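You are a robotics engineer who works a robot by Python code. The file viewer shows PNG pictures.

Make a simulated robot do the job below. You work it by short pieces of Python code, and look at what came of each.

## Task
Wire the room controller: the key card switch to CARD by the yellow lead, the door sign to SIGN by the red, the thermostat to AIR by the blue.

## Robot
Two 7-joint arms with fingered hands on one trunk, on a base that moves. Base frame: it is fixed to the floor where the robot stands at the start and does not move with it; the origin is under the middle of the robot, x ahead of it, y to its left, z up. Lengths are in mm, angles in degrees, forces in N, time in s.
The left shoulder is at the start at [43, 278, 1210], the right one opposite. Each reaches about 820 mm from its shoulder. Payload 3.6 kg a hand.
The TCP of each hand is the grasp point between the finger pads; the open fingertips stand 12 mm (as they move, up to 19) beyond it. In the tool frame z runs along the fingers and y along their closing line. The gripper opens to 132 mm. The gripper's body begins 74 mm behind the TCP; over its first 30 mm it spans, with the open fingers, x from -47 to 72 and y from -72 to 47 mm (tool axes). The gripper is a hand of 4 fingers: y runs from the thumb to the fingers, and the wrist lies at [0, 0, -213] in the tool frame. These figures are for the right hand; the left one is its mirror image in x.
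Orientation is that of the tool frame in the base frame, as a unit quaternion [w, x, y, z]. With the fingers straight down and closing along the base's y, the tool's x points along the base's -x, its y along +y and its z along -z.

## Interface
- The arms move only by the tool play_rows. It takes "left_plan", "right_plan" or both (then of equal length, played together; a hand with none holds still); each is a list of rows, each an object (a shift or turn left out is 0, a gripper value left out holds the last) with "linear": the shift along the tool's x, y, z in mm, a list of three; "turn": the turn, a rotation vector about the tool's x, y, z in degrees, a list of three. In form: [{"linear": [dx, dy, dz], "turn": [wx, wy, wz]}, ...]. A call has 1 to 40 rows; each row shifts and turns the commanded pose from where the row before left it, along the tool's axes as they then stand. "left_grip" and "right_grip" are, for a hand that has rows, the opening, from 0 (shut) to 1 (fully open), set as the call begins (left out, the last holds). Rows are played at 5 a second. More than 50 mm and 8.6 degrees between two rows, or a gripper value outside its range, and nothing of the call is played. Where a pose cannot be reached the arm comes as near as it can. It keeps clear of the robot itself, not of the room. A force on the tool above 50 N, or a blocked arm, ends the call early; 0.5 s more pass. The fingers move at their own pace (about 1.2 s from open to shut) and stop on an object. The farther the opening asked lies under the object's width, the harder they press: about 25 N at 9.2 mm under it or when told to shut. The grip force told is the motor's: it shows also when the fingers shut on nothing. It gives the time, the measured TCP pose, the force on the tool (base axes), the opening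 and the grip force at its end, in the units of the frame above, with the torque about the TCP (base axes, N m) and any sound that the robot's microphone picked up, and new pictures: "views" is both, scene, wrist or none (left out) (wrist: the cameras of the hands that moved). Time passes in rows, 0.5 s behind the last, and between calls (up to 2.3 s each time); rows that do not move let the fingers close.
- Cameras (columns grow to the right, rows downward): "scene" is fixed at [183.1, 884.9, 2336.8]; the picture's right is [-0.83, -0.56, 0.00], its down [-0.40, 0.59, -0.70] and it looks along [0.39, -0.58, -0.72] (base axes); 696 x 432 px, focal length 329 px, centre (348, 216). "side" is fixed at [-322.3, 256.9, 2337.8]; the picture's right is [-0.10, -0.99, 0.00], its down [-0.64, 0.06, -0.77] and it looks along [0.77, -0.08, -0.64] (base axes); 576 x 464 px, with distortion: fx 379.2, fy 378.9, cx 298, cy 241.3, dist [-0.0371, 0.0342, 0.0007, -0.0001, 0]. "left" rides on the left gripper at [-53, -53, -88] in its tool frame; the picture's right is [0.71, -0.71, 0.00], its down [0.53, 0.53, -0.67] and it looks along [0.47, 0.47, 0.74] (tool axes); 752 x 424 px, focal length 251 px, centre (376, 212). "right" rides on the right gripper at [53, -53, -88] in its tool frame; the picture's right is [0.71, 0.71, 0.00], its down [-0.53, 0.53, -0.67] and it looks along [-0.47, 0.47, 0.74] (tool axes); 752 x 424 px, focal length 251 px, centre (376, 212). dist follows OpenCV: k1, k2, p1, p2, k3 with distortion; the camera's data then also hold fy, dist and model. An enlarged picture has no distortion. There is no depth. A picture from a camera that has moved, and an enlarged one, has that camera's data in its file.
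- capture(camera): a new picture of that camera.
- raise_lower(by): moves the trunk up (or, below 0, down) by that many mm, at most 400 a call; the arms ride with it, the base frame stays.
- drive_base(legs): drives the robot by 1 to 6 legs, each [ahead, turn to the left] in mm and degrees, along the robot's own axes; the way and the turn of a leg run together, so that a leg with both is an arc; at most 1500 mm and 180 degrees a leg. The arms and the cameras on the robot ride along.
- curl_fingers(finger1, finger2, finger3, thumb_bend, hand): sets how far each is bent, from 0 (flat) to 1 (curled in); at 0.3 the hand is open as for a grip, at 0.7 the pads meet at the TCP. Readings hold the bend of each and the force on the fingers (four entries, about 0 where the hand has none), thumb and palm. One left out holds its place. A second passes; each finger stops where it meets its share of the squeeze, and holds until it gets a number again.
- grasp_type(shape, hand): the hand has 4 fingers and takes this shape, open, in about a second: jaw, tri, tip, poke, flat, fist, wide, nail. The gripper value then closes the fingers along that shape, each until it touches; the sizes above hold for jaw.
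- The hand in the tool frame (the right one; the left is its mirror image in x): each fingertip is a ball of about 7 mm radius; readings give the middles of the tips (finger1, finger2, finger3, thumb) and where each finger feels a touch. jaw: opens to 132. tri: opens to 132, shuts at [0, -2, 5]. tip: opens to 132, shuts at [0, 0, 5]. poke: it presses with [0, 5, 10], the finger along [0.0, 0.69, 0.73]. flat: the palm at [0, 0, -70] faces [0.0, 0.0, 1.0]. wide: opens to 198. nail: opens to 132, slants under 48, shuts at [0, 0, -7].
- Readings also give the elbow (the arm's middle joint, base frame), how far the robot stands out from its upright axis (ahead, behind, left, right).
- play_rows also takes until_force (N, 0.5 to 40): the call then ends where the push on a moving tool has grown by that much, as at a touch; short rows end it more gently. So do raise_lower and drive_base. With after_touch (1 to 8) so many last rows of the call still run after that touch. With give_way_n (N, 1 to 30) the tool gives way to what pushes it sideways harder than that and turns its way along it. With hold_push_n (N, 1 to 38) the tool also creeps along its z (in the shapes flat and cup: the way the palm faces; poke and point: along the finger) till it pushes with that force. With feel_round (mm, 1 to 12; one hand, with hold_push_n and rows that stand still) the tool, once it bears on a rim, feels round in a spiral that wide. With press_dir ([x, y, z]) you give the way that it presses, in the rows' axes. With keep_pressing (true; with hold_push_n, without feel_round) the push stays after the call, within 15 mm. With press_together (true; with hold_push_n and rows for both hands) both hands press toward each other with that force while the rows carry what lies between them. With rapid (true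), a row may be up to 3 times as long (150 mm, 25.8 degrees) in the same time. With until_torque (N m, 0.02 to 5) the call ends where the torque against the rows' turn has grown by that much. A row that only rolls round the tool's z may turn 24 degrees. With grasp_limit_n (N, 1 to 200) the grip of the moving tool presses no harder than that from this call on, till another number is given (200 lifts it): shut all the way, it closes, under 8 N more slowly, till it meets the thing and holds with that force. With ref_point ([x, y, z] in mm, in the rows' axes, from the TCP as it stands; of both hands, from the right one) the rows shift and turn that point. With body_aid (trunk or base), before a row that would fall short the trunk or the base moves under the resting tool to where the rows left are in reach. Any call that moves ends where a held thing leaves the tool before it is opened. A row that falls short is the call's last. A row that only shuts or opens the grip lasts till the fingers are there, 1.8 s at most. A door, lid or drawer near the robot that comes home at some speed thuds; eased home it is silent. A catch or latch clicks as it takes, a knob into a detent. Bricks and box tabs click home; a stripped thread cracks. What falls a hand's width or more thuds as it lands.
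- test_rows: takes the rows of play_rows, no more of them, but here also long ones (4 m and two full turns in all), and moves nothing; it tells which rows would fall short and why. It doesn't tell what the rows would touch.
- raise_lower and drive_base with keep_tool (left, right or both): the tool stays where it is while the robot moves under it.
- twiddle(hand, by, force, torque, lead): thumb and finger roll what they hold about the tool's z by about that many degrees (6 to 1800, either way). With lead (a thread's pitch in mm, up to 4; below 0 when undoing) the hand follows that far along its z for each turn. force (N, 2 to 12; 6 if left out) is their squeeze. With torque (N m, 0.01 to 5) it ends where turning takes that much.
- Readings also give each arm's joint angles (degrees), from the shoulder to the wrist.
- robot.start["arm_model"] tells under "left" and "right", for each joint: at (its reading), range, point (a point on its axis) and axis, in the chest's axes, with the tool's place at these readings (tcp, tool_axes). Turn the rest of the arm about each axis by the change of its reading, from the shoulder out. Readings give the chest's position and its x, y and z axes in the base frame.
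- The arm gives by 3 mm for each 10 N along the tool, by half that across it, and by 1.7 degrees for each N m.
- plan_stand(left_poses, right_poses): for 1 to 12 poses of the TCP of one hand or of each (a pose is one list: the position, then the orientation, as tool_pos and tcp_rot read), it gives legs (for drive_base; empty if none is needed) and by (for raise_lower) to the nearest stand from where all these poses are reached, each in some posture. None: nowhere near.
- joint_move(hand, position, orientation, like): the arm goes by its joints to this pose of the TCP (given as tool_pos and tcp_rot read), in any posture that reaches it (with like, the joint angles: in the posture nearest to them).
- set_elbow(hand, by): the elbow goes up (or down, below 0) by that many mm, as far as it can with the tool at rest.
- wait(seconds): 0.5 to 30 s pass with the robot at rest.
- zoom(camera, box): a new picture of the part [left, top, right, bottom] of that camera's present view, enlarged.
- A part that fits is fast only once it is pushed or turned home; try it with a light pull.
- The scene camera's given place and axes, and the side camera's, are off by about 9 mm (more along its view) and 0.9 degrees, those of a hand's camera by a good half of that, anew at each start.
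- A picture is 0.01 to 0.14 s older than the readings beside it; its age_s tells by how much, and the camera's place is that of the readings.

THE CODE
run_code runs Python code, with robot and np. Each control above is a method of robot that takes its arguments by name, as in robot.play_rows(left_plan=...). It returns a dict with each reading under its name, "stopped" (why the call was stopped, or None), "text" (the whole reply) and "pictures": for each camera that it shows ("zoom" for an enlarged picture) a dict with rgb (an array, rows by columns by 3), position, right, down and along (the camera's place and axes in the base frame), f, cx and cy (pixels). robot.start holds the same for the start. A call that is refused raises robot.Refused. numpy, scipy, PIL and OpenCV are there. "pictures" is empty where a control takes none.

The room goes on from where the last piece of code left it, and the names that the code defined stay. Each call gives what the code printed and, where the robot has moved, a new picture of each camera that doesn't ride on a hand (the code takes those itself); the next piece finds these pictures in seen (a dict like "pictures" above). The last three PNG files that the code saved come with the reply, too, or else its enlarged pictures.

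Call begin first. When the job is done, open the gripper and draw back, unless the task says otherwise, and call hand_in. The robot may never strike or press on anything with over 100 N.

Request:
begin()

```text
The code runs in /workdir/runs/start0.
time_s: 0.0
left_tool_pos: [325.5, 470.2, 1231.5]
left_tcp_rot: [0.0, 0.001, 1.0, 0.0]
left_ft_force: [0.2, -1.0, 0.3]
left_ft_torque: [0.0, -0.01, 0.0]
left_gripper_width: 132.3
left_grip_force: 0.0
left_shape: jaw
left_bend: [0.3, 0.3, 0.3, 0.3]
left_finger forces: [0.1, 0.0, 0.1, 0.1, 0.0, 0.0]
left_fingertips: [[-73.2, 0.0, 4.9], [-0.5, 73.1, 4.9], [73.5, -0.5, 4.7], [-0.5, -72.4, 5.0]]
left_joint angles: [77.2, 103.6, -43.0, 104.2, -64.0, 115.3, -61.2]
left_elbow: [86.1, 571.6, 1312.6]
right_tool_pos: [418.6, 21.5, 1151.6]
right_tcp_rot: [0.0, 0.0, 1.0, -0.001]
right_ft_force: [-1.3, -0.4, 0.3]
right_ft_torque: [0.0, 0.0, 0.03]
right_gripper_width: 132.0
right_grip_force: 0.1
right_shape: jaw
right_bend: [0.3, 0.3, 0.3, 0.3]
right_finger forces: [0.1, 0.1, 0.1, 0.1, 0.0, 0.0]
right_fingertips: [[71.9, 0.0, 5.9], [-0.4, 71.6, 4.8], [-71.7, 0.8, 5.1], [0.0, -72.2, 5.3]]
right_joint angles: [94.8, 15.5, -47.6, 78.8, 88.2, -115.2, -7.9]
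right_elbow: [352.6, -231.9, 1246.6]
trunk travel left (down, up): [-471.0, 204.0]
robot x, y, heading: [-3.8, -2.5, -0.1]
stands out: [499.0, 250.0, 641.0, 346.0]
chest position: [3.8, 0.4, 1193.2]
chest axes: [[0.9999, 0.0, -0.0164], [0.0, 1.0, -0.0001], [0.0164, 0.0001, 0.9999]]
at 0 s; pictures: scene, side
```

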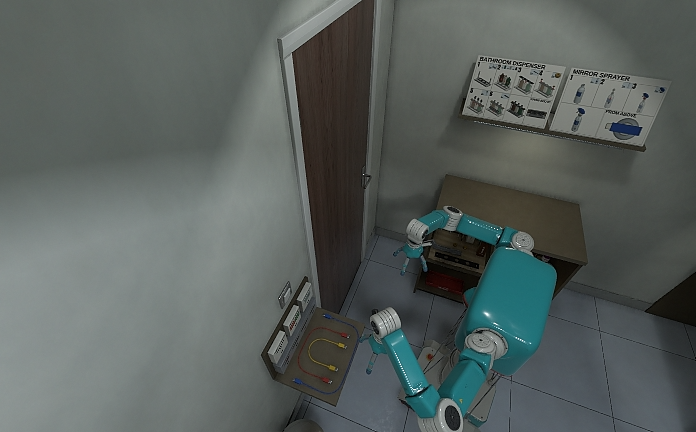

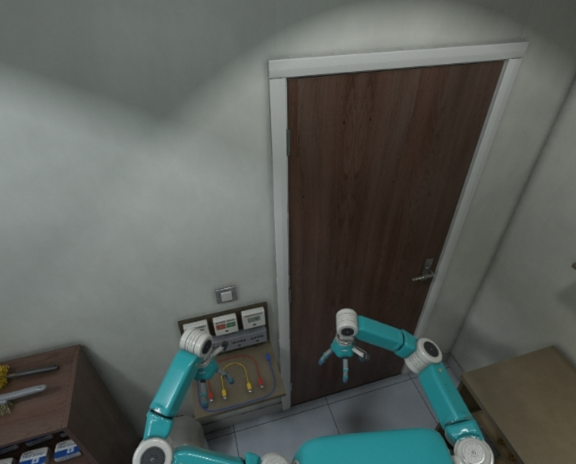

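```python
from PIL import Image
def save(p,name,scale=1):
    im=Image.fromarray(p['rgb'] if isinstance(p,dict) else p)
    if scale!=1: im=im.resize((int(im.width*scale),int(im.height*scale)),Image.LANCZOS)
    im.save(name)
r=robot.zoom(camera='scene',box=[250,270,390,410]); save(r['pictures']['zoom'],'a.png'); print({k:v for k,v in r['pictures']['zoom'].items() if k!='rgb'})
r=robot.zoom(camera='side',box=[170,290,300,420]); save(r['pictures']['zoom'],'b.png')
r=robot.capture(camera='left'); save(r['pictures']['left'],'c.png'); print({k:v for k,v in r['pictures']['left'].items() if k!='rgb'})
print(robot.start.keys()); print(robot.start['arm_model'])
```

```text
{'position': array([ 183.1,  884.9, 2336.8]), 'right': array([-0.8282, -0.5605,  0.    ]), 'down': array([-0.4023,  0.5945, -0.6962]), 'along': array([ 0.3902, -0.5766, -0.7178]), 'f': 1014.2, 'cx': 434.4, 'cy': -166.6, 'age_s': 0.022}
{'position': array([ 378.1,  418. , 1319.2]), 'right': array([-7.076e-01, -7.066e-01,  4.000e-04]), 'down': array([-0.5249,  0.5261,  0.6691]), 'along': array([-0.473 ,  0.4732, -0.7432]), 'f': 250.8, 'cx': 376.0, 'cy': 212.0, 'age_s': 0.035}
dict_keys(['stopped', 'text', 'time_s', 'left_tool_pos', 'left_tcp_rot', 'left_ft_force', 'left_ft_torque', 'left_gripper_width', 'left_grip_force', 'left_shape', 'left_bend', 'left_finger forces', 'left_fingertips', 'left_joint angles', 'left_elbow', 'right_tool_pos', 'right_tcp_rot', 'right_ft_force', 'right_ft_torque', 'right_gripper_width', 'right_grip_force', 'right_shape', 'right_bend', 'right_finger forces', 'right_fingertips', 'right_joint angles', 'right_elbow', 'trunk travel left (down, up)', 'robot x, y, heading', 'stands out', 'chest position', 'chest axes', 'pictures', 'arm_model'])
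{'left': {'at': [77.21, 103.57, -43.02, 104.23, -63.95, 115.26, -61.19], 'range': [[-66.0, 170.0], [-23.0, 147.0], [-147.0, 147.0], [2.0, 144.0], [-164.0, 164.0], [-115.0, 115.0], [-172.0, 172.0]], 'point': [[19.0, 214.5, 1.5], [38.6, 277.9, 16.5], [44.4, 367.5, 42.8], [81.9, 570.6, 119.7], [161.9, 556.0, 171.9], [315.6, 470.5, 258.0], [316.5, 470.6, 203.0]], 'axis': [[0.0002, -0.9553, -0.2956], [0.2207, -0.2882, 0.9318], [-0.0614, -0.9575, -0.2817], [0.5611, 0.2003, -0.8032], [-0.7851, 0.4363, -0.4396], [0.4821, 0.8761, 0.0086], [-0.0167, -0.0006, 0.9999]], 'slides': [False, False, False, False, False, False, False], 'tcp': [319.2, 470.7, 45.1], 'tool_axes': [[-0.9999, 0.0003, -0.0167], [0.0003, 1.0, 0.0006], [0.0167, 0.0006, -0.9999]]}, 'right': {'at': [94.79, 15.52, -47.6, 78.76, 88.21, -115.2, -7.92], 'range': [[-66.0, 170.0], [-23.0, 147.0], [-147.0, 147.0], [2.0, 144.0], [-164.0, 164.0], [-115.0, 115.0], [-172.0, 172.0]], 'point': [[19.0, -214.7, 1.5], [39.1, -276.3, 22.3], [132.3, -271.3, 29.0], [347.6, -233.5, 57.0], [387.3, -154.6, 96.1], [410.4, 20.9, 179.9], [411.3, 20.9, 124.9]], 'axis': [[-0.0002, -0.9554, 0.2955], [0.0842, -0.2944, -0.952], [0.996, 0.0525, 0.0718], [-0.0427, -0.426, 0.9037], [0.1176, 0.8961, 0.4279], [0.9903, -0.1378, 0.0164], [0.0166, 0.0001, -0.9999]], 'slides': [False, False, False, False, False, False, False], 'tcp': [413.9, 21.0, -33.0], 'tool_axes': [[-0.9999, 0.0, -0.0166], [0.0, 1.0, 0.0001], [0.0166, 0.0001, -0.9999]]}}
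at 0 s; pictures: a.png, b.png, c.png
```

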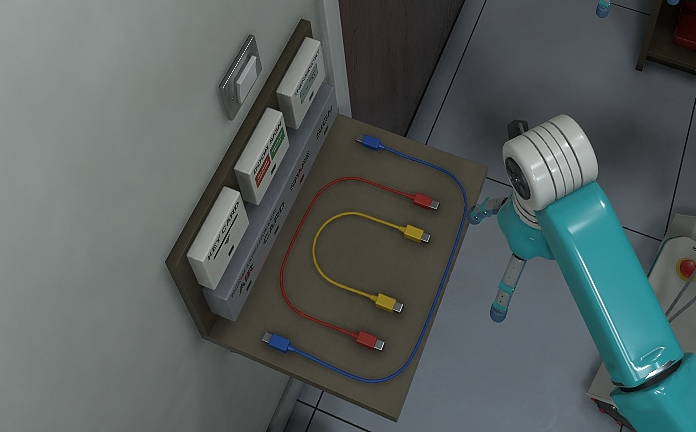

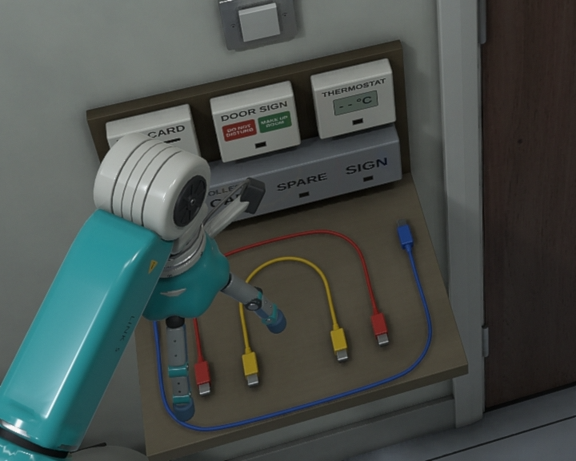

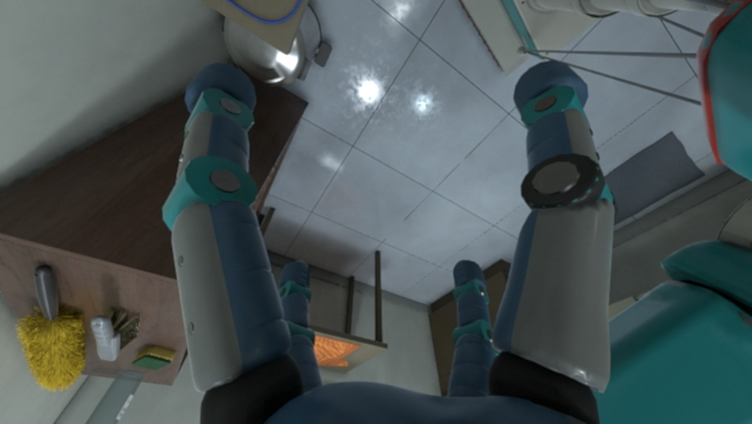

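```python
import cv2
from scipy.spatial.transform import Rotation as Rot
np.set_printoptions(precision=2,suppress=True)
def ray(p,u,v):
    d=p['along']+p['right']*(u-p['cx'])/p['f']+p['down']*(v-p['cy'])/p.get('fy',p['f'])
    return np.array(p['position']),d/np.linalg.norm(d)
def tri(*obs):
    A=np.zeros((3,3));b=np.zeros(3);rs=[]
    for p,u,v in obs:
        o,d=ray(p,u,v);M=np.eye(3)-np.outer(d,d);A+=M;b+=M@o;rs.append((o,M))
    x=np.linalg.solve(A,b)
    return x,[round(float(np.linalg.norm(M@(x-o))),1) for o,M in rs]
def proj(p,X):
    d=np.array(X)-p['position'];z=d@p['along']
    return np.array([p['cx']+p['f']*(d@p['right'])/z,p['cy']+p.get('fy',p['f'])*(d@p['down'])/z])
def onplane(p,u,v,axis,val):
    o,d=ray(p,u,v);return o+d*(val-o[axis])/d[axis]
A=robot.zoom(camera='scene',box=[250,270,390,410])['pictures']['zoom']
B=robot.zoom(camera='side',box=[170,290,300,420])['pictures']['zoom']
pts={'blueR':((371,143),(405,236)),'redR':((424,201),(379,324)),'yelR':((414,234),(338,340)),'yelL':((385,302),(250,365)),'redL':((367,341),(203,372)),
'shelf_fr':((487,167),(467,366)),'shelf_fl':((398,419),(148,457)),'sign_port':((326,133),(368,179)),'spare':((302,179),(304,195)),'thermo':((314,96),(357,124)),'dsign':((275,169),(260,145)),'board_tr':((310,20),(402,42))}
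for k,(a,b) in pts.items(): print(k,*tri((A,*a),(B,*b)))
r=robot.zoom(camera='scene',box=[262,285,332,385]); save(r['pictures']['zoom'],'a.png',1.5)
r=robot.zoom(camera='side',box=[200,300,280,360]); save(r['pictures']['zoom'],'b.png',1.5)
```

```text
blueR [708.46 290.67 790.17] [6.1, 6.1]
redR [577.65 327.51 802.81] [6.4, 6.4]
yelR [561.07 378.57 802.9 ] [6.2, 6.2]
yelL [538.17 484.65 805.17] [6.6, 6.6]
redL [529.14 541.25 810.68] [3.7, 3.7]
shelf_fr [527.03 219.37 781.97] [11.0, 11.0]
shelf_fl [435.61 596.59 805.46] [5.1, 5.1]
sign_port [761.38 336.47 845.33] [3.4, 3.4]
spare [741.23 419.92 851.41] [4.2, 4.2]
thermo [768.63 341.8  957.  ] [5.6, 5.6]
dsign [741.22 464.44 962.82] [3.4, 3.4]
board_tr [ 818.02  279.08 1047.15] [2.2, 2.2]
at 0 s; pictures: a.png, b.png
```

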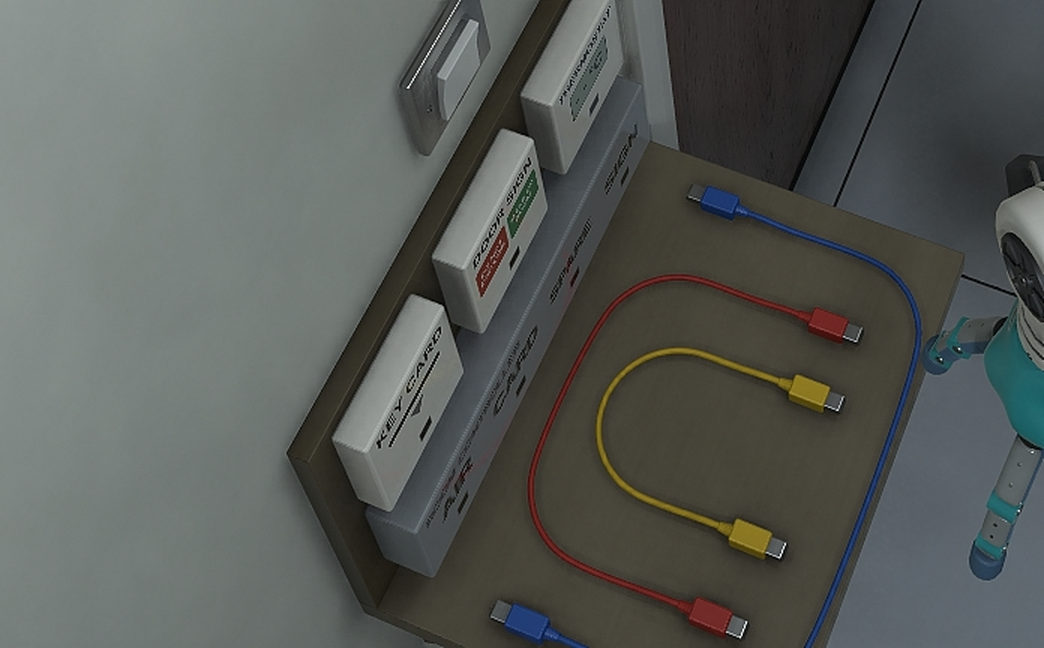

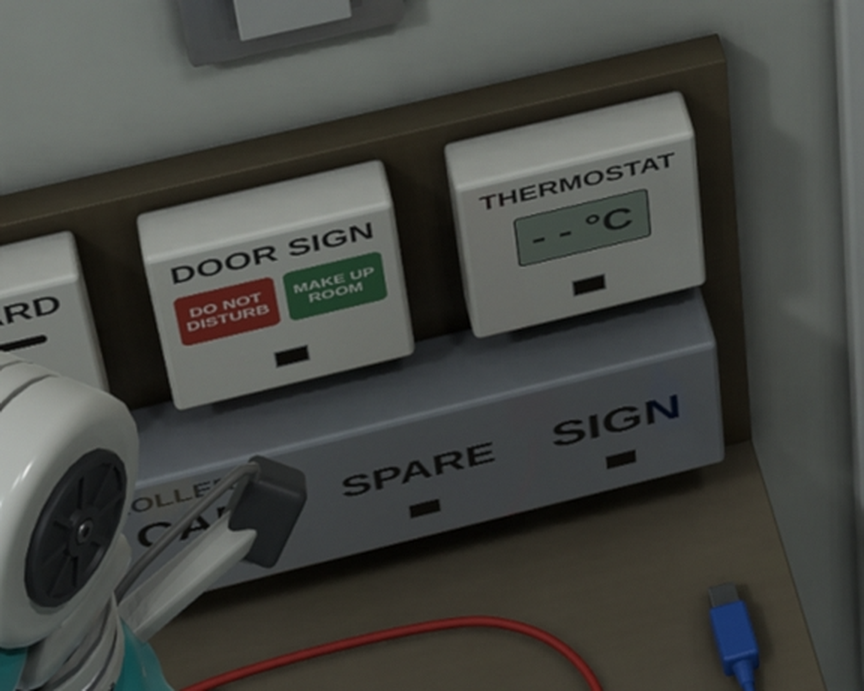

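```python
r=robot.grasp_type(shape='nail',hand='right'); print(r['text'])
s=robot.zoom(camera='scene',box=[385,205,455,285])['pictures']['zoom']; save(s,'a.png')
r=robot.play_rows(right_plan=[{'linear':[0,0,0]}]*2,right_grip=0.2,views='wrist'); print(r['text']); save(r['pictures']['right'],'b.png')
s=robot.zoom(camera='side',box=[305,320,385,390])['pictures']['zoom']; save(s,'c.png')
```

```text
time_s: 0.9
left_tool_pos: [325.3, 470.3, 1231.3]
left_tcp_rot: [-0.001, 0.001, 1.0, 0.0]
left_ft_force: [1.1, 0.7, 0.0]
left_ft_torque: [-0.02, -0.03, -0.03]
left_gripper_width: 132.3
left_grip_force: 0.0
left_shape: jaw
left_bend: [0.3, 0.3, 0.3, 0.3]
left_finger forces: [0.0, 0.0, 0.0, 0.0, 0.1, 0.0]
left_fingertips: [[-73.2, 0.0, 4.9], [-0.5, 73.1, 4.9], [73.5, -0.5, 4.7], [-0.5, -72.4, 5.0]]
left_joint angles: [77.1, 103.6, -43.0, 104.3, -63.9, 115.2, -61.2]
left_elbow: [86.1, 571.6, 1312.6]
right_tool_pos: [419.6, 21.4, 1152.3]
right_tcp_rot: [-0.001, 0.0, 1.0, -0.001]
right_ft_force: [0.1, -0.5, 0.2]
right_ft_torque: [-0.02, -0.01, -0.02]
right_gripper_width: 132.1
right_grip_force: 0.2
right_shape: nail
right_bend: [0.07, 0.3, 0.07, 0.24]
right_finger forces: [0.0, 0.0, 0.0, 0.0, 0.0, 0.1]
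right_fingertips: [[93.7, 0.1, -8.0], [-0.4, 71.6, 4.8], [-93.6, 0.3, -8.2], [0.0, -72.2, 5.3]]
right_joint angles: [94.6, 15.6, -47.6, 78.9, 88.2, -115.2, -7.9]
right_elbow: [354.0, -236.8, 1247.2]
trunk travel left (down, up): [-471.0, 204.0]
robot x, y, heading: [-3.8, -2.5, -0.1]
stands out: [522.0, 250.0, 641.0, 346.0]
chest position: [3.8, 0.4, 1193.2]
chest axes: [[0.9999, 0.0, -0.0164], [0.0, 1.0, -0.0001], [0.0164, 0.0001, 0.9999]]
time_s: 4.5
left_tool_pos: [325.2, 470.3, 1231.3]
left_tcp_rot: [-0.001, 0.001, 1.0, 0.0]
left_ft_force: [-0.7, -0.2, -0.1]
left_mean force: [-0.13, -0.08, -0.02]
left_ft_torque: [-0.03, -0.03, -0.01]
left_gripper_width: 132.3
left_grip_force: 0.0
left_shape: jaw
left_bend: [0.3, 0.3, 0.3, 0.3]
left_finger forces: [0.0, 0.0, 0.1, 0.1, 0.0, 0.0]
left_fingertips: [[-73.2, 0.0, 4.9], [-0.5, 73.1, 4.9], [73.5, -0.5, 4.7], [-0.5, -72.4, 5.0]]
left_joint angles: [77.2, 103.6, -43.0, 104.3, -63.9, 115.2, -61.2]
left_elbow: [86.1, 571.6, 1312.6]
right_tool_pos: [418.3, 20.7, 1153.7]
right_tcp_rot: [-0.001, 0.0, 1.0, -0.001]
right_ft_force: [-0.9, -0.3, 0.8]
right_mean force: [0.0, -0.02, 0.02]
right_ft_torque: [-0.02, -0.01, 0.0]
right_gripper_width: 26.2
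right_grip_force: 0.1
right_shape: nail
right_bend: [0.05, 0.67, 0.05, 0.55]
right_finger forces: [0.1, 0.0, 0.1, 0.0, 0.1, 0.1]
right_fingertips: [[96.1, -0.8, -9.5], [0.6, 20.4, -6.4], [-95.4, 0.3, -9.7], [-0.7, -20.5, -7.0]]
right_joint angles: [94.9, 15.5, -47.5, 78.7, 88.4, -115.4, -7.8]
right_elbow: [352.7, -232.8, 1245.2]
right joints allow a turn about the tool's z of: [180.0, -160.0]
trunk travel left (down, up): [-471.0, 204.0]
robot x, y, heading: [-3.8, -2.5, -0.1]
stands out: [523.0, 250.0, 641.0, 346.0]
chest position: [3.8, 0.4, 1193.2]
chest axes: [[0.9999, 0.0, -0.0164], [0.0, 1.0, -0.0001], [0.0164, 0.0001, 0.9999]]
at 4 s; pictures: scene, side, a.png, b.png, c.png
```

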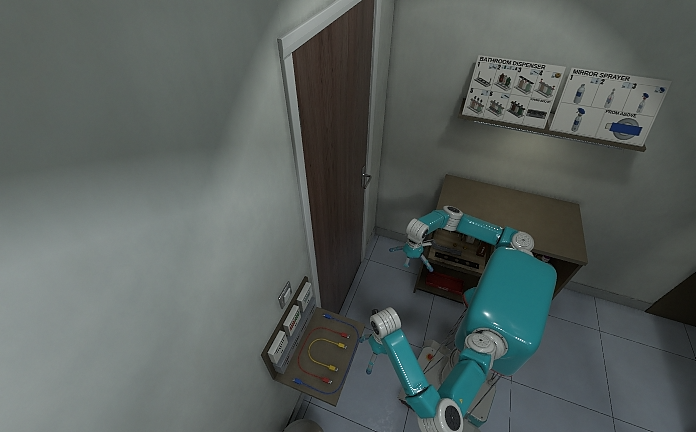

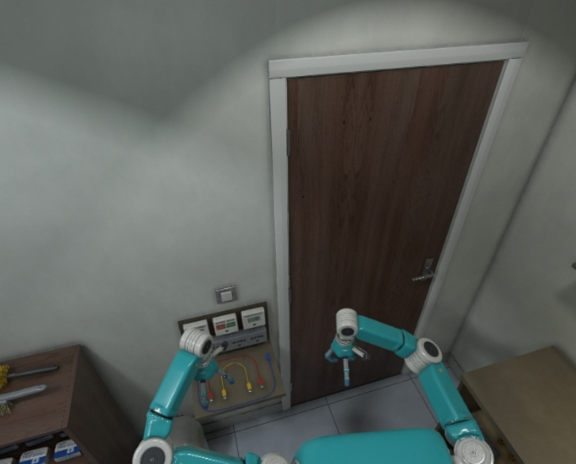

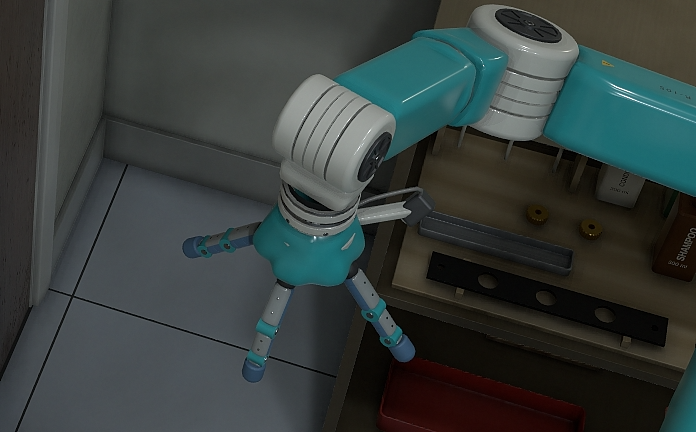

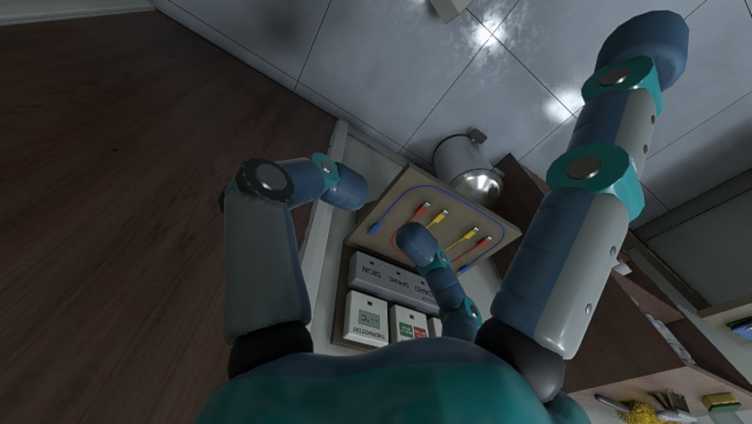

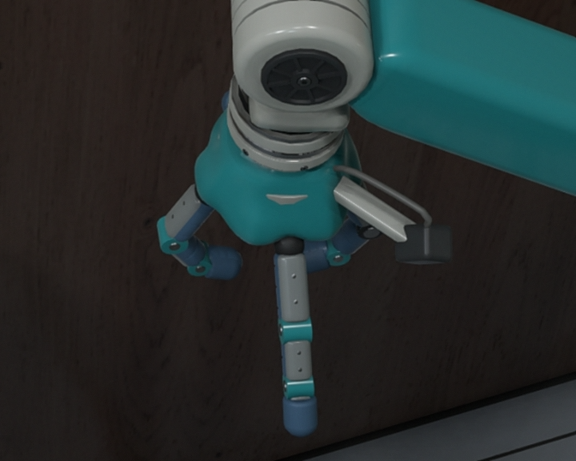

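```python
def show(r,h,keys=('tool_pos','tcp_rot','ft_force','mean force','ft_torque','gripper_width','grip_force','bend','finger forces','fingertips')):
    print('t',r['time_s'],'stopped',r['stopped'])
    print('  '+' | '.join(f"{k}: {r[h+'_'+k]}" for k in keys if h+'_'+k in r))
K=('shape','bend','fingertips','gripper_width','finger forces')
r=robot.grasp_type(shape='tip',hand='right'); show(r,'right',K)
r=robot.play_rows(right_plan=[{'linear':[0,0,0]}]*5,right_grip=0.14,views='wrist'); show(r,'right',K); save(r['pictures']['right'],'a.png')
r=robot.curl_fingers(finger1=0,finger3=0,hand='right'); show(r,'right',K)
for b in (0.5,0.7,0.85,1.0):
    r=robot.curl_fingers(finger1=b,finger2=0.3,thumb_bend=0.3,hand='right'); show(r,'right',K)
r=robot.curl_fingers(finger3=1,hand='right'); show(r,'right',K)
save(robot.capture(camera='right')['pictures']['right'],'b.png')
s=robot.zoom(camera='side',box=[305,320,385,390])['pictures']['zoom']; save(s,'c.png')
```

```text
t 5.4 stopped None
  shape: tip | bend: [0.05, 0.31, 0.05, 0.32] | fingertips: [[96.1, -0.8, -9.5], [0.2, 71.6, 5.9], [-95.4, 0.3, -9.7], [0.1, -72.2, 5.0]] | gripper_width: 128.5 | finger forces: [0.1, 0.0, 0.0, 0.0, 0.0, 0.0]
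t 8.3 stopped None
  shape: tip | bend: [0.06, 0.65, 0.06, 0.64] | fingertips: [[95.3, 0.0, -7.6], [0.1, 16.9, 4.4], [-95.1, -0.2, -8.1], [0.7, -16.1, 5.4]] | gripper_width: 18.6 | finger forces: [0.0, 0.0, 0.0, 0.0, 0.0, 0.0]
t 9.2 stopped None
  shape: fingers | bend: [0.0, 0.65, 0.0, 0.64] | fingertips: [[100.1, -0.2, -13.2], [0.1, 16.9, 4.4], [-100.6, 0.0, -13.7], [0.7, -16.1, 5.4]] | gripper_width: 87.5 | finger forces: [0.0, 0.0, 0.1, 0.1, 0.1, 0.0]
t 10.5 stopped None
  shape: fingers | bend: [0.32, 0.37, 0.0, 0.34] | fingertips: [[68.3, -0.2, 8.5], [-0.1, 61.4, 8.0], [-100.6, 0.0, -13.7], [-0.1, -67.4, 6.9]] | gripper_width: 80.3 | finger forces: [0.0, 0.1, 0.0, 0.1, 0.1, 0.1]
t 11.8 stopped None
  shape: fingers | bend: [0.58, 0.3, 0.0, 0.31] | fingertips: [[23.8, -0.1, 10.2], [-0.3, 72.8, 5.3], [-100.6, 0.0, -13.7], [-0.3, -72.1, 5.1]] | gripper_width: 61.2 | finger forces: [0.1, 0.1, 0.0, 0.0, 0.1, 0.0]
t 13.1 stopped None
  shape: fingers | bend: [0.84, 0.3, 0.0, 0.32] | fingertips: [[-10.5, -0.3, -13.1], [-0.3, 72.8, 5.3], [-100.6, 0.0, -13.7], [-0.3, -72.1, 5.1]] | gripper_width: 60.5 | finger forces: [0.0, 0.0, 0.0, 0.0, 0.0, 0.0]
t 14.4 stopped None
  shape: fingers | bend: [0.98, 0.3, 0.0, 0.32] | fingertips: [[-18.0, 0.0, -35.6], [-0.3, 72.8, 5.3], [-100.6, 0.0, -13.7], [-0.3, -72.1, 5.1]] | gripper_width: 70.6 | finger forces: [0.1, 0.0, 0.1, 0.0, 0.0, 0.1]
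t 15.7 stopped None
  shape: fingers | bend: [1.0, 0.3, 0.4, 0.31] | fingertips: [[-16.8, 0.1, -38.7], [-0.3, 72.8, 5.3], [-55.3, 0.0, 11.2], [-0.2, -73.8, 5.2]] | gripper_width: 73.0 | finger forces: [0.0, 0.1, 0.1, 0.0, 0.0, 0.1]
at 16 s; pictures: scene, side, a.png, b.png, c.png
```

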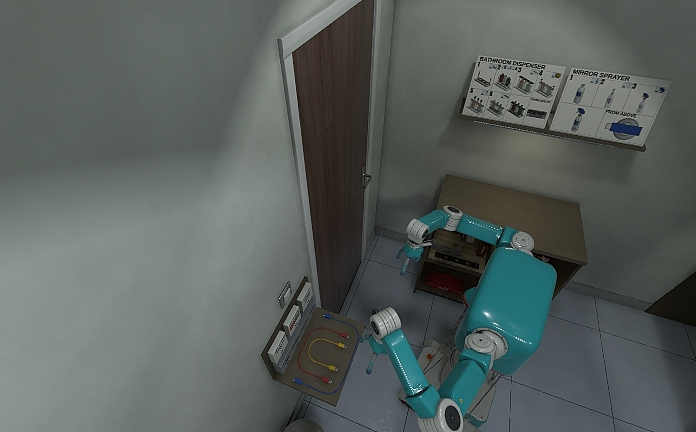

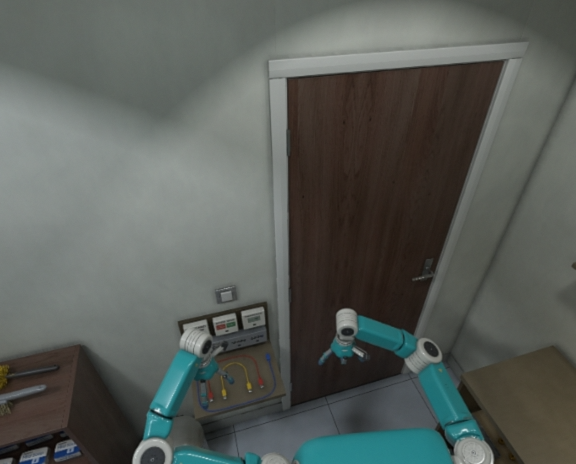

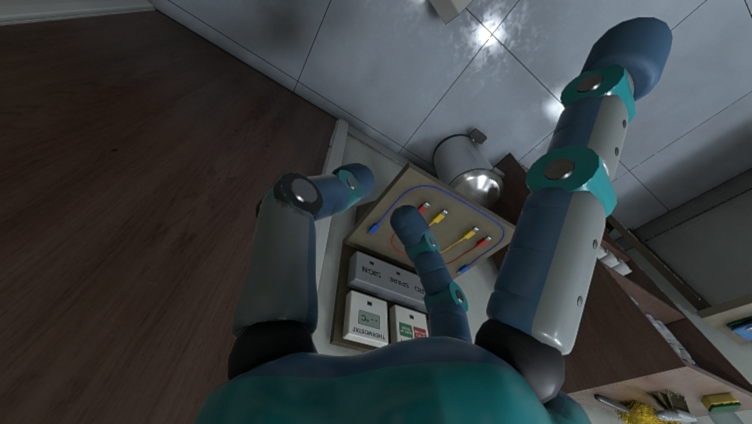

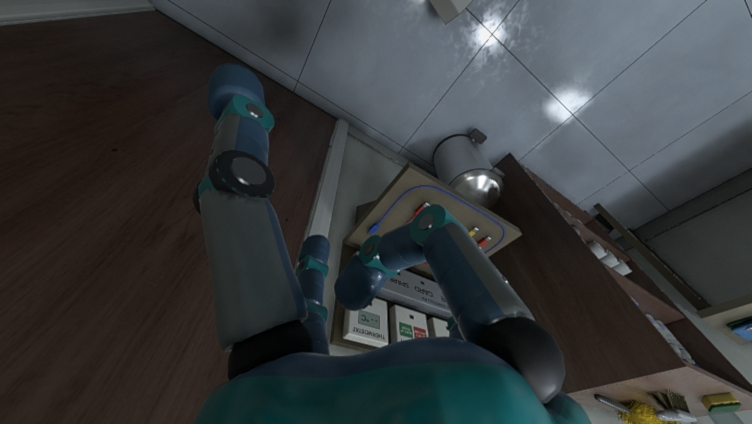

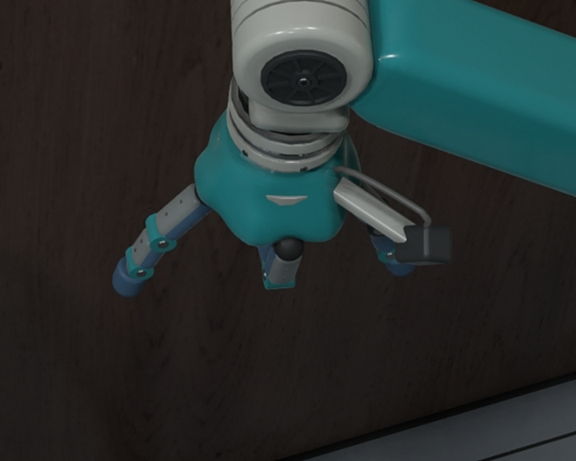

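```python
for b in (1.0,1.0):
    r=robot.curl_fingers(finger3=b,hand='right'); show(r,'right',K)
for b in (0.5,0.58,0.62,0.66):
    r=robot.curl_fingers(finger2=b,thumb_bend=b,hand='right'); r=robot.wait(seconds=0.5); show(r,'right',K)
save(robot.capture(camera='right')['pictures']['right'],'a.png')
s=robot.zoom(camera='side',box=[305,320,385,390])['pictures']['zoom']; save(s,'b.png')
s=robot.zoom(camera='scene',box=[270,300,520,432])['pictures']['zoom']; save(s,'c.png')
```

```text
t 17.0 stopped None
  shape: fingers | bend: [1.0, 0.3, 0.73, 0.3] | fingertips: [[-16.8, 0.1, -38.7], [-0.3, 72.8, 5.3], [-3.9, 0.3, 0.1], [0.0, -74.9, 5.2]] | gripper_width: 73.3 | finger forces: [0.0, 0.0, 0.0, 0.0, 0.0, 0.0]
t 18.3 stopped None
  shape: fingers | bend: [1.0, 0.3, 0.87, 0.3] | fingertips: [[-16.3, 0.5, -40.6], [-0.3, 72.8, 5.3], [13.2, -0.6, -17.8], [0.0, -74.9, 5.2]] | gripper_width: 73.6 | finger forces: [0.1, 0.0, 0.0, 0.0, 0.1, 0.0]
t 20.1 stopped None
  shape: fingers | bend: [1.0, 0.5, 0.89, 0.4] | fingertips: [[-17.5, 0.1, -40.8], [-0.2, 40.4, 4.6], [12.9, 0.3, -22.2], [0.0, -38.8, 4.5]] | gripper_width: 47.1 | finger forces: [0.0, 0.1, 0.0, 0.1, 0.0, 0.0]
t 21.5 stopped None
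  shape: fingers | bend: [1.0, 0.57, 0.89, 0.58] | fingertips: [[-16.9, 1.1, -41.3], [-0.5, 27.6, 5.3], [12.9, 0.3, -22.2], [-0.3, -23.9, 2.2]] | gripper_width: 38.7 | finger forces: [0.1, 0.0, 0.0, 0.0, 0.0, 0.0]
t 23.3 stopped None
  shape: fingers | bend: [1.0, 0.62, 0.89, 0.63] | fingertips: [[-16.9, 1.1, -41.3], [-0.1, 20.6, 5.4], [12.9, 0.3, -22.2], [-0.1, -18.4, 3.9]] | gripper_width: 37.2 | finger forces: [0.0, 0.0, 0.1, 0.0, 0.1, 0.1]
t 24.6 stopped None
  shape: fingers | bend: [1.0, 0.66, 0.89, 0.69] | fingertips: [[-16.9, 1.1, -41.3], [0.8, 12.4, 5.6], [12.9, 0.3, -22.2], [-0.6, -12.4, 3.6]] | gripper_width: 35.3 | finger forces: [0.0, 0.0, 0.0, 0.1, 0.1, 0.0]
at 25 s; pictures: scene, side, a.png, b.png, c.png
```

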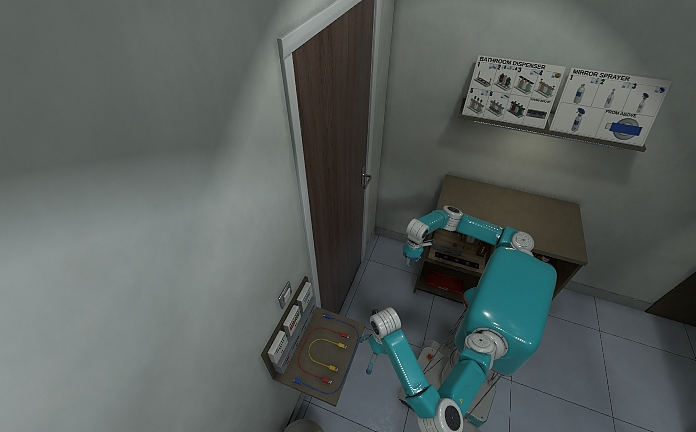

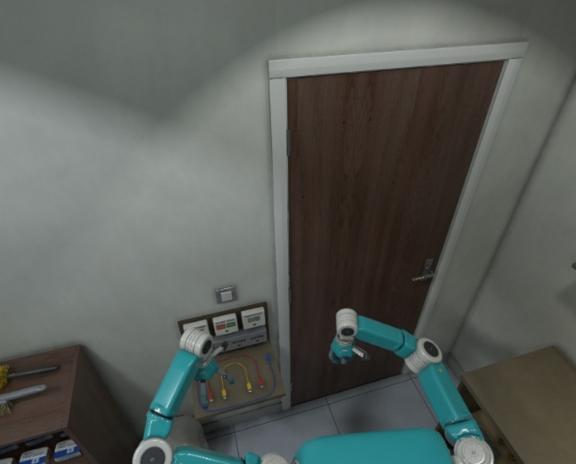

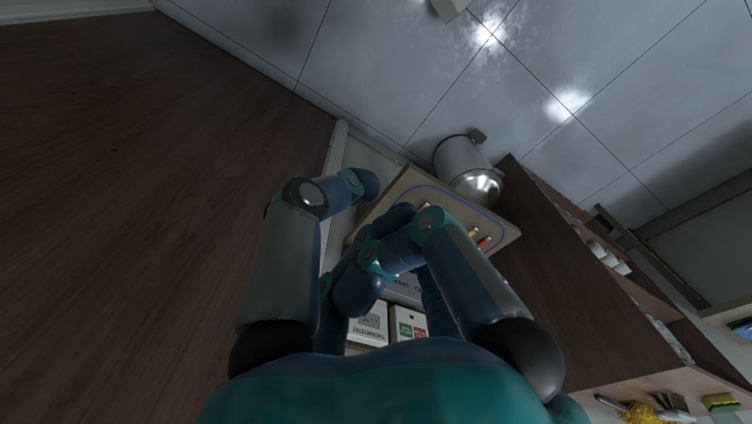

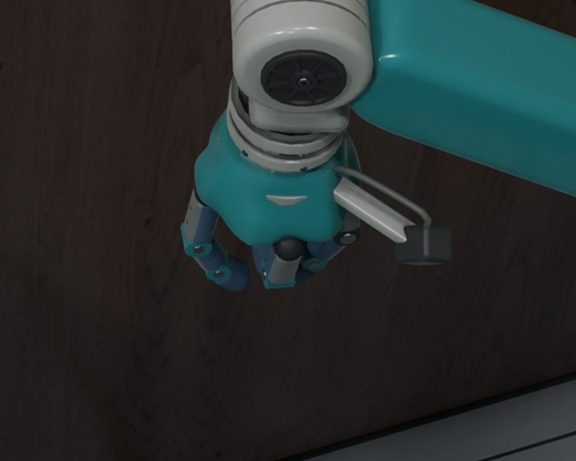

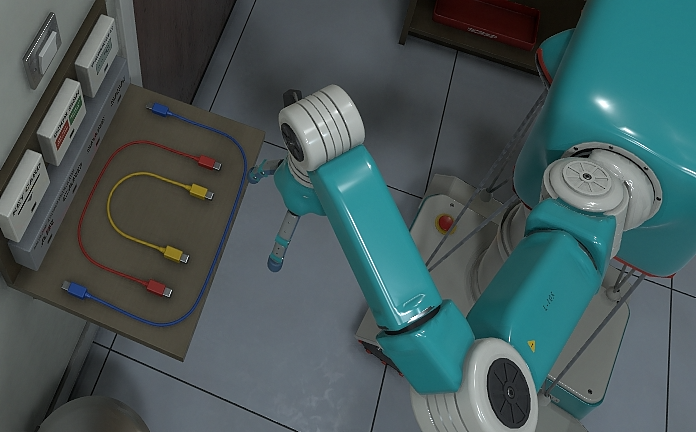

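```python
for z in (0,100,200,300):
    print(z,'base FL',onplane(s,355,348,2,z),'base RL',onplane(s,588,420,2,z),'base R',onplane(s,630,305,2,z),'FR',onplane(s,428,178,2,z),'bin',onplane(s,95,398,2,z),onplane(s,148,430,2,z))
R0=robot.capture(camera='right')['pictures']['right']
S0=robot.capture(camera='side')['pictures']['side']
print(tri((R0,482,183),(S0,178,432)))
print(robot.wait(seconds=0.5)['text'])
save(robot.zoom(camera='side',box=[60,340,300,464])['pictures']['zoom'],'a.png',1.5)
```

```text
0 base FL [263.06 201.76   0.  ] base RL [-226.72   41.59    0.  ] base R [-232.79 -244.42    0.  ] FR [ 294.22 -257.45    0.  ] bin [694.15 614.2    0.  ] [560.04 596.57   0.  ]
100 base FL [259.64 230.99 100.  ] base RL [-209.19   77.68  100.  ] base R [-214.99 -196.09  100.  ] FR [ 289.47 -208.57  100.  ] bin [672.28 625.78 100.  ] [543.91 608.91 100.  ]
200 base FL [256.22 260.23 200.  ] base RL [-191.65  113.76  200.  ] base R [-197.19 -147.77  200.  ] FR [ 284.71 -159.68  200.  ] bin [650.41 637.37 200.  ] [527.78 621.25 200.  ]
300 base FL [252.8  289.46 300.  ] base RL [-174.11  149.85  300.  ] base R [-179.4   -99.44  300.  ] FR [ 279.96 -110.8   300.  ] bin [628.55 648.95 300.  ] [511.65 633.59 300.  ]
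(array([523.76, 735.13, 402.62]), [55.0, 55.0])
time_s: 25.1
left_tool_pos: [325.3, 470.3, 1231.3]
left_tcp_rot: [-0.001, 0.001, 1.0, 0.0]
left_ft_force: [0.1, -0.2, 0.1]
left_mean force: [0.05, 0.31, 0.33]
left_ft_torque: [0.0, 0.03, 0.0]
left_gripper_width: 132.3
left_grip_force: 0.1
left_shape: jaw
left_bend: [0.3, 0.3, 0.3, 0.3]
left_finger forces: [0.1, 0.0, 0.0, 0.0, 0.0, 0.0]
left_fingertips: [[-73.2, 0.0, 4.9], [-0.5, 73.1, 4.9], [73.5, -0.5, 4.7], [-0.5, -72.4, 5.0]]
left_joint angles: [77.2, 103.6, -43.0, 104.3, -63.9, 115.2, -61.2]
left_elbow: [86.1, 571.6, 1312.6]
right_tool_pos: [418.1, 20.8, 1153.5]
right_tcp_rot: [-0.001, 0.0, 1.0, -0.001]
right_ft_force: [0.1, -1.0, -0.4]
right_mean force: [-0.31, 0.51, 0.3]
right_ft_torque: [-0.01, 0.04, 0.01]
right_gripper_width: 35.3
right_grip_force: 0.1
right_shape: fingers
right_bend: [1.0, 0.66, 0.89, 0.69]
right_finger forces: [0.1, 0.0, 0.0, 0.0, 0.1, 0.1]
right_fingertips: [[-16.9, 1.1, -41.3], [0.8, 12.4, 5.6], [12.9, 0.3, -22.2], [-0.6, -12.4, 3.6]]
right_joint angles: [94.9, 15.5, -47.5, 78.8, 88.4, -115.3, -7.8]
right_elbow: [352.7, -232.8, 1245.2]
trunk travel left (down, up): [-471.0, 204.0]
robot x, y, heading: [-3.8, -2.5, -0.1]
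stands out: [463.0, 250.0, 641.0, 346.0]
chest position: [3.8, 0.4, 1193.2]
chest axes: [[0.9999, 0.0, -0.0164], [0.0, 1.0, -0.0001], [0.0164, 0.0001, 0.9999]]
at 25 s; pictures: scene, side, a.png
```

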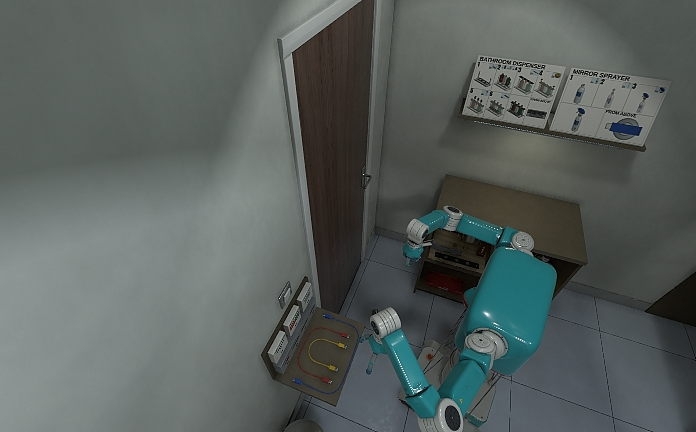

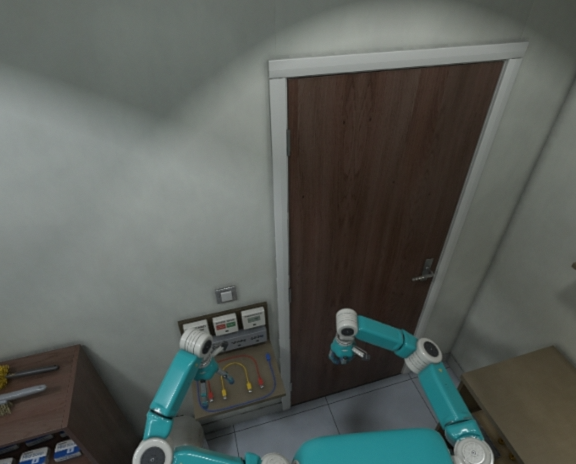

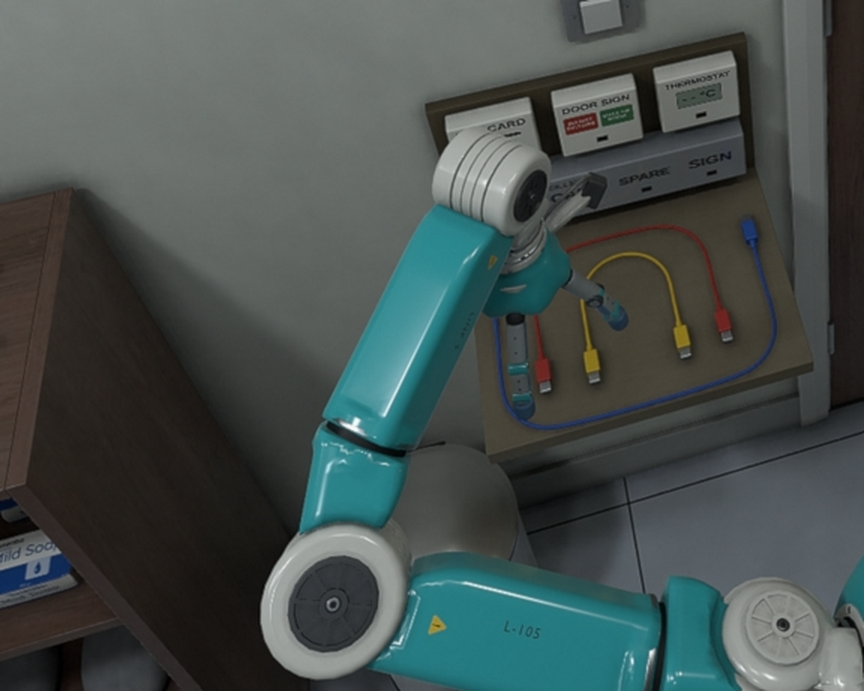

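```python
HEAD=13.5
def setwall(h):
    global HEAD,U,V,Z,W
    HEAD=h;c,s_=np.cos(np.radians(h)),np.sin(np.radians(h))
    U=np.array([c,s_,0]);V=np.array([-s_,c,0]);Z=np.array([0,0,1.]);W=np.c_[U,V,Z]
setwall(13.5)
def w2b(p): return W@np.array(p,float)
def b2w(p): return W.T@np.array(p,float)
def onU(p,u,v,val):
    o,d=ray(p,u,v);return o+d*(val-o@U)/(d@U)
Zs=robot.zoom(camera='side',box=[60,340,300,464])['pictures']['zoom']
print(Zs['rgb'].shape)
Zs=robot.zoom(camera='side',box=[0,330,160,464])['pictures']['zoom']; save(Zs,'a.png')
c=onU(S0,80,346,860);print('cab',c,b2w(c)); c2=onplane(S0,66,432,2,c[2]);print(c2,b2w(c2))
print('cab floor',b2w(onplane(R0,512,153,2,0)),'pedal',b2w(onplane(R0,477,134,2,20)),'binbase',b2w(onplane(R0,437,150,2,0)))
for k,(a,b) in pts.items(): print(k,b2w(tri((A,*a),(B,*b))[0]))
print('robot',b2w([0,0,0]))
```

```text
(461, 576, 3)
cab [ 640.16 1017.48 1073.06] [ 860.    839.93 1073.06]
[ 303.15  951.38 1073.06] [ 516.87  854.32 1073.06]
cab floor [532.76 871.72   0.  ] pedal [551.81 613.95  20.  ] binbase [733.74 509.27   0.  ]
blueR [756.75 117.26 790.17]
redR [638.15 183.61 802.81]
yelR [633.94 237.13 802.9 ]
yelL [636.44 345.63 805.17]
redL [640.87 402.77 810.68]
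shelf_fr [563.68  90.28 781.97]
shelf_fl [562.85 478.41 805.46]
sign_port [818.89 149.43 845.33]
spare [818.78 235.28 851.41]
thermo [827.19 152.92 957.  ]
dsign [829.16 278.57 962.82]
board_tr [ 860.57   80.41 1047.15]
robot [0. 0. 0.]
at 25 s; pictures: a.png
```

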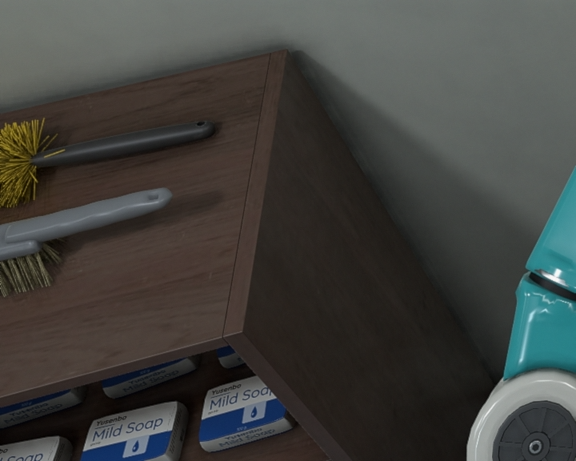

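```python
tgt=w2b([240,180,0]); a=np.degrees(np.arctan2(tgt[1],tgt[0])); d=np.hypot(tgt[0],tgt[1])
r=robot.drive_base(legs=[[0,a],[d,0],[0,13.5-a]]); print(r['text'])
```

```text
time_s: 31.7
left_tool_pos: [400.8, 769.2, 1231.0]
left_tcp_rot: [-0.001, -0.115, 0.993, 0.0]
left_ft_force: [-0.1, -0.1, -0.2]
left_ft_torque: [0.01, -0.01, 0.04]
left_gripper_width: 132.3
left_grip_force: 0.0
left_shape: jaw
left_bend: [0.3, 0.3, 0.3, 0.3]
left_finger forces: [0.0, 0.1, 0.0, 0.0, 0.0, 0.0]
left_fingertips: [[-73.2, 0.0, 4.9], [-0.5, 73.1, 4.9], [73.5, -0.5, 4.7], [-0.5, -72.4, 5.0]]
left_joint angles: [77.0, 103.5, -43.0, 104.3, -64.0, 115.2, -61.2]
left_elbow: [145.7, 813.8, 1311.4]
right_tool_pos: [594.1, 354.1, 1153.1]
right_tcp_rot: [-0.001, -0.117, 0.993, -0.001]
right_ft_force: [0.8, -0.1, 0.3]
right_ft_torque: [0.0, 0.01, 0.0]
right_gripper_width: 35.3
right_grip_force: 0.1
right_shape: fingers
right_bend: [1.0, 0.66, 0.89, 0.69]
right_finger forces: [0.0, 0.1, 0.0, 0.0, 0.0, 0.0]
right_fingertips: [[-16.9, 1.1, -41.3], [0.8, 12.4, 5.6], [12.9, 0.3, -22.2], [-0.6, -12.4, 3.6]]
right_joint angles: [94.9, 15.5, -47.5, 78.8, 88.3, -115.4, -7.8]
right_elbow: [589.6, 90.5, 1246.4]
trunk travel left (down, up): [-471.0, 205.0]
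robot x, y, heading: [193.3, 239.3, 13.2]
stands out: [464.0, 250.0, 641.0, 346.0]
chest position: [197.2, 237.3, 1194.5]
chest axes: [[0.9729, 0.2307, -0.017], [-0.2307, 0.973, 0.0], [0.0165, 0.0039, 0.9999]]
at 32 s; pictures: scene, side
```

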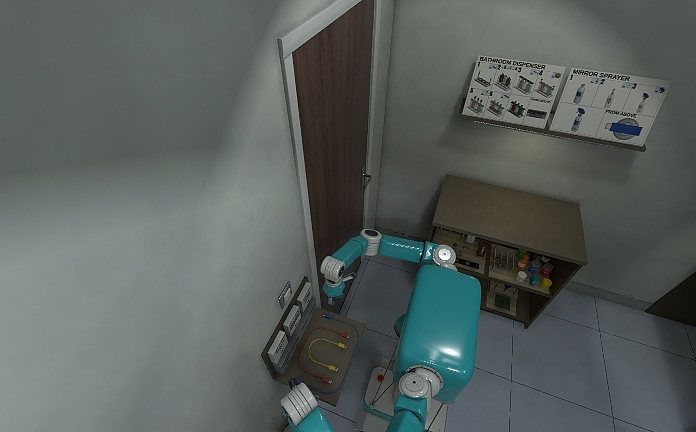

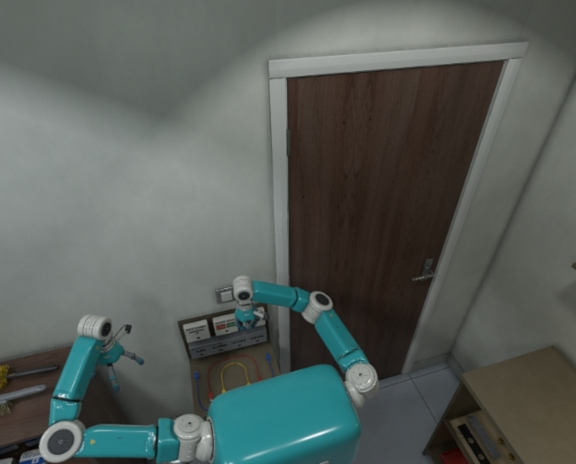

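```python
from scipy.optimize import least_squares
last=r
def q2R(q): return Rot.from_quat([q[1],q[2],q[3],q[0]]).as_matrix()
def R2q(R):
    q=Rot.from_matrix(R).as_quat();return [float(q[3]),float(q[0]),float(q[1]),float(q[2])]
def rv(v): return Rot.from_rotvec(np.radians(v)).as_matrix()
def pose(h,r=None):
    r=r or last; return np.array(r[h+'_tool_pos'],float),q2R(r[h+'_tcp_rot'])
def ori(h,th,yaw=0,roll=0):
    # th: tilt from straight down toward heading yaw (wall frame); camera on the rear side
    t=np.radians(th); z=np.array([np.sin(t),0,-np.cos(t)]); x=np.array([np.cos(t),0,np.sin(t)])*(1 if h=='left' else -1)
    R=np.c_[x,np.cross(z,x),z]
    return W@rv([0,0,yaw])@R@rv([0,0,roll])
def rows_between(p0,R0_,p1,R1,step=30,astep=6,n=None):
    w=np.degrees(Rot.from_matrix(R0_.T@R1).as_rotvec())
    if n is None: n=max(1,int(np.ceil(max(np.linalg.norm(p1-p0)/step,np.linalg.norm(w)/astep))))
    rows=[];R=R0_.copy()
    for i in range(n):
        rows.append({'linear':[float(x) for x in R.T@((p1-p0)/n)],'turn':[float(x) for x in w/n]}); R=R@rv(w/n)
    return rows
STILL={'linear':[0,0,0]}
def play(h,rows,grip=None,**kw):
    global last
    for i in range(0,len(rows),40):
        a={h+'_plan':rows[i:i+40]}
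        if grip is not None: a[h+'_grip']=grip
        last=robot.play_rows(**a,**kw)
        if last['stopped']: print('STOPPED',last['stopped']); break
    return last
def goto(h,pw,R=None,step=30,astep=6,grip=None,**kw):
    p0,R0_=pose(h); R=R0_ if R is None else R
    return play(h,rows_between(p0,R0_,w2b(pw),R,step,astep),grip,**kw)
def st(h,r=None):
    r=r or last; p,R=pose(h,r)
    print(h,'t',r['time_s'],'w',b2w(p),'z',b2w(R[:,2]),'x',b2w(R[:,0]),'F',b2w(r.get(h+'_mean force',r[h+'_ft_force'])),'J',np.round(r[h+'_joint angles']),'elb',np.round(b2w(r[h+'_elbow'])))
AM=robot.start['arm_model']
def fk(h,q,r=None):
    r=r or last; m=AM[h]; C=np.array(r['chest axes']).T; c=np.array(r['chest position'])
    R=np.eye(3);t=np.zeros(3);P=[]
    for i in range(7):
        pt=np.array(m['point'][i]);ax=np.array(m['axis'][i]);ax=ax/np.linalg.norm(ax)
        P.append(C@(R@pt+t)+c)
        Ri=rv(ax*(q[i]-m['at'][i])); t=R@(pt-Ri@pt)+t; R=R@Ri
    return C@(R@np.array(m['tcp'])+t)+c, C@R@np.array(m['tool_axes']).T, np.array(P)
def ik(h,pw,R,q0,wq=0.02,r=None):
    rg=np.array(AM[h]['range']);q0=np.clip(np.array(q0,float),rg[:,0]+1,rg[:,1]-1)
    def f(q):
        p,Rq,_=fk(h,q,r);return np.r_[p-w2b(pw),200*Rot.from_matrix(R.T@Rq).as_rotvec(),wq*(q-q0)]
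    s_=least_squares(f,q0,bounds=(rg[:,0],rg[:,1]));return s_.x,np.linalg.norm(s_.fun[:6])
for h in ('left','right'):
    st(h);print(b2w(fk(h,last[h+'_joint angles'])[0]))
q0=[60,40,-40,80,-60,60,100]
for name,pw,R in [('keycard',(810,405,960),ori('left',40)),('card',(800,325,850),ori('left',40)),('sign',(800,150,850),ori('left',40)),('thermo',(810,152,960),ori('left',40)),('air',(800,410,850),ori('left',40)),
   ('yelL back',(636,345,808),ori('left',40,180)),('yelL side',(636,345,850),ori('left',40,90)),('yelR back',(636,237,808),ori('left',40,180)),('yelR side',(636,237,850),ori('left',40,-90)),('yelL0',(636,345,808),ori('left',0,180))]:
    q,e=ik('left',pw,R,q0); P=fk('left',q)[2]; print(name,np.round(q),round(e,1),'elbow',np.round(b2w(P[3])),'wrist',np.round(b2w(P[5])))
```

```text
left t 31.7 w [ 569.29  654.38 1231.  ] z [-0.  0. -1.] x [-1.    0.01  0.  ] F [-0.12 -0.07 -0.2 ] J [ 77. 104. -43. 104. -64. 115. -61.] elb [ 332.  757. 1311.]
[ 568.65  654.34 1232.93]
right t 31.7 w [ 660.35  205.63 1153.1 ] z [-0. -0. -1.] x [-1.  0.  0.] F [ 0.75 -0.28  0.3 ] J [  95.   16.  -48.   79.   88. -115.   -8.] elb [ 594.  -50. 1246.]
[ 659.76  204.39 1155.64]
keycard [  51.   47.  -49.  107. -146.   80.  152.] 0.0 elbow [ 513.  643. 1085.] wrist [ 673.  405. 1123.]
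card [  46.   31.  -57.   95. -162.   75.  157.] 0.0 elbow [ 512.  572. 1018.] wrist [ 663.  325. 1013.]
sign [  65.    6.  -73.   69. -157.   74.  172.] 0.0 elbow [ 559.  416. 1062.] wrist [ 663.  150. 1013.]
thermo [  77.   12.  -70.   78. -145.   83.  171.] 0.0 elbow [ 588.  428. 1131.] wrist [ 673.  152. 1123.]
air [  38.   40.  -49.  100. -159.   70.  149.] 0.0 elbow [ 473.  628. 1015.] wrist [ 663.  410. 1013.]
yelL back [ 61.  25. -72.  57. -82. 102. -47.] 0.0 elbow [ 561.  517. 1068.] wrist [773. 345. 971.]
yelL side [  24.   14.  -19.  103. -164.  115.  172.] 189.0 elbow [422. 520. 926.] wrist [ 654.  387. 1038.]
yelR back [ 67.   6. -73.  38. -82. 101. -47.] 0.1 elbow [ 563.  409. 1071.] wrist [773. 237. 971.]
yelR side [  47.   43.  -65.  105. -101.   49.   60.] 0.0 elbow [ 503.  628. 1050.] wrist [ 636.  374. 1013.]
yelL0 [  69.   43.  -90.  104. -108.   68.  -11.] 0.0 elbow [ 559.  599. 1135.] wrist [ 636.  345. 1021.]
at 32 s; pictures: none, as the robot has not moved
```

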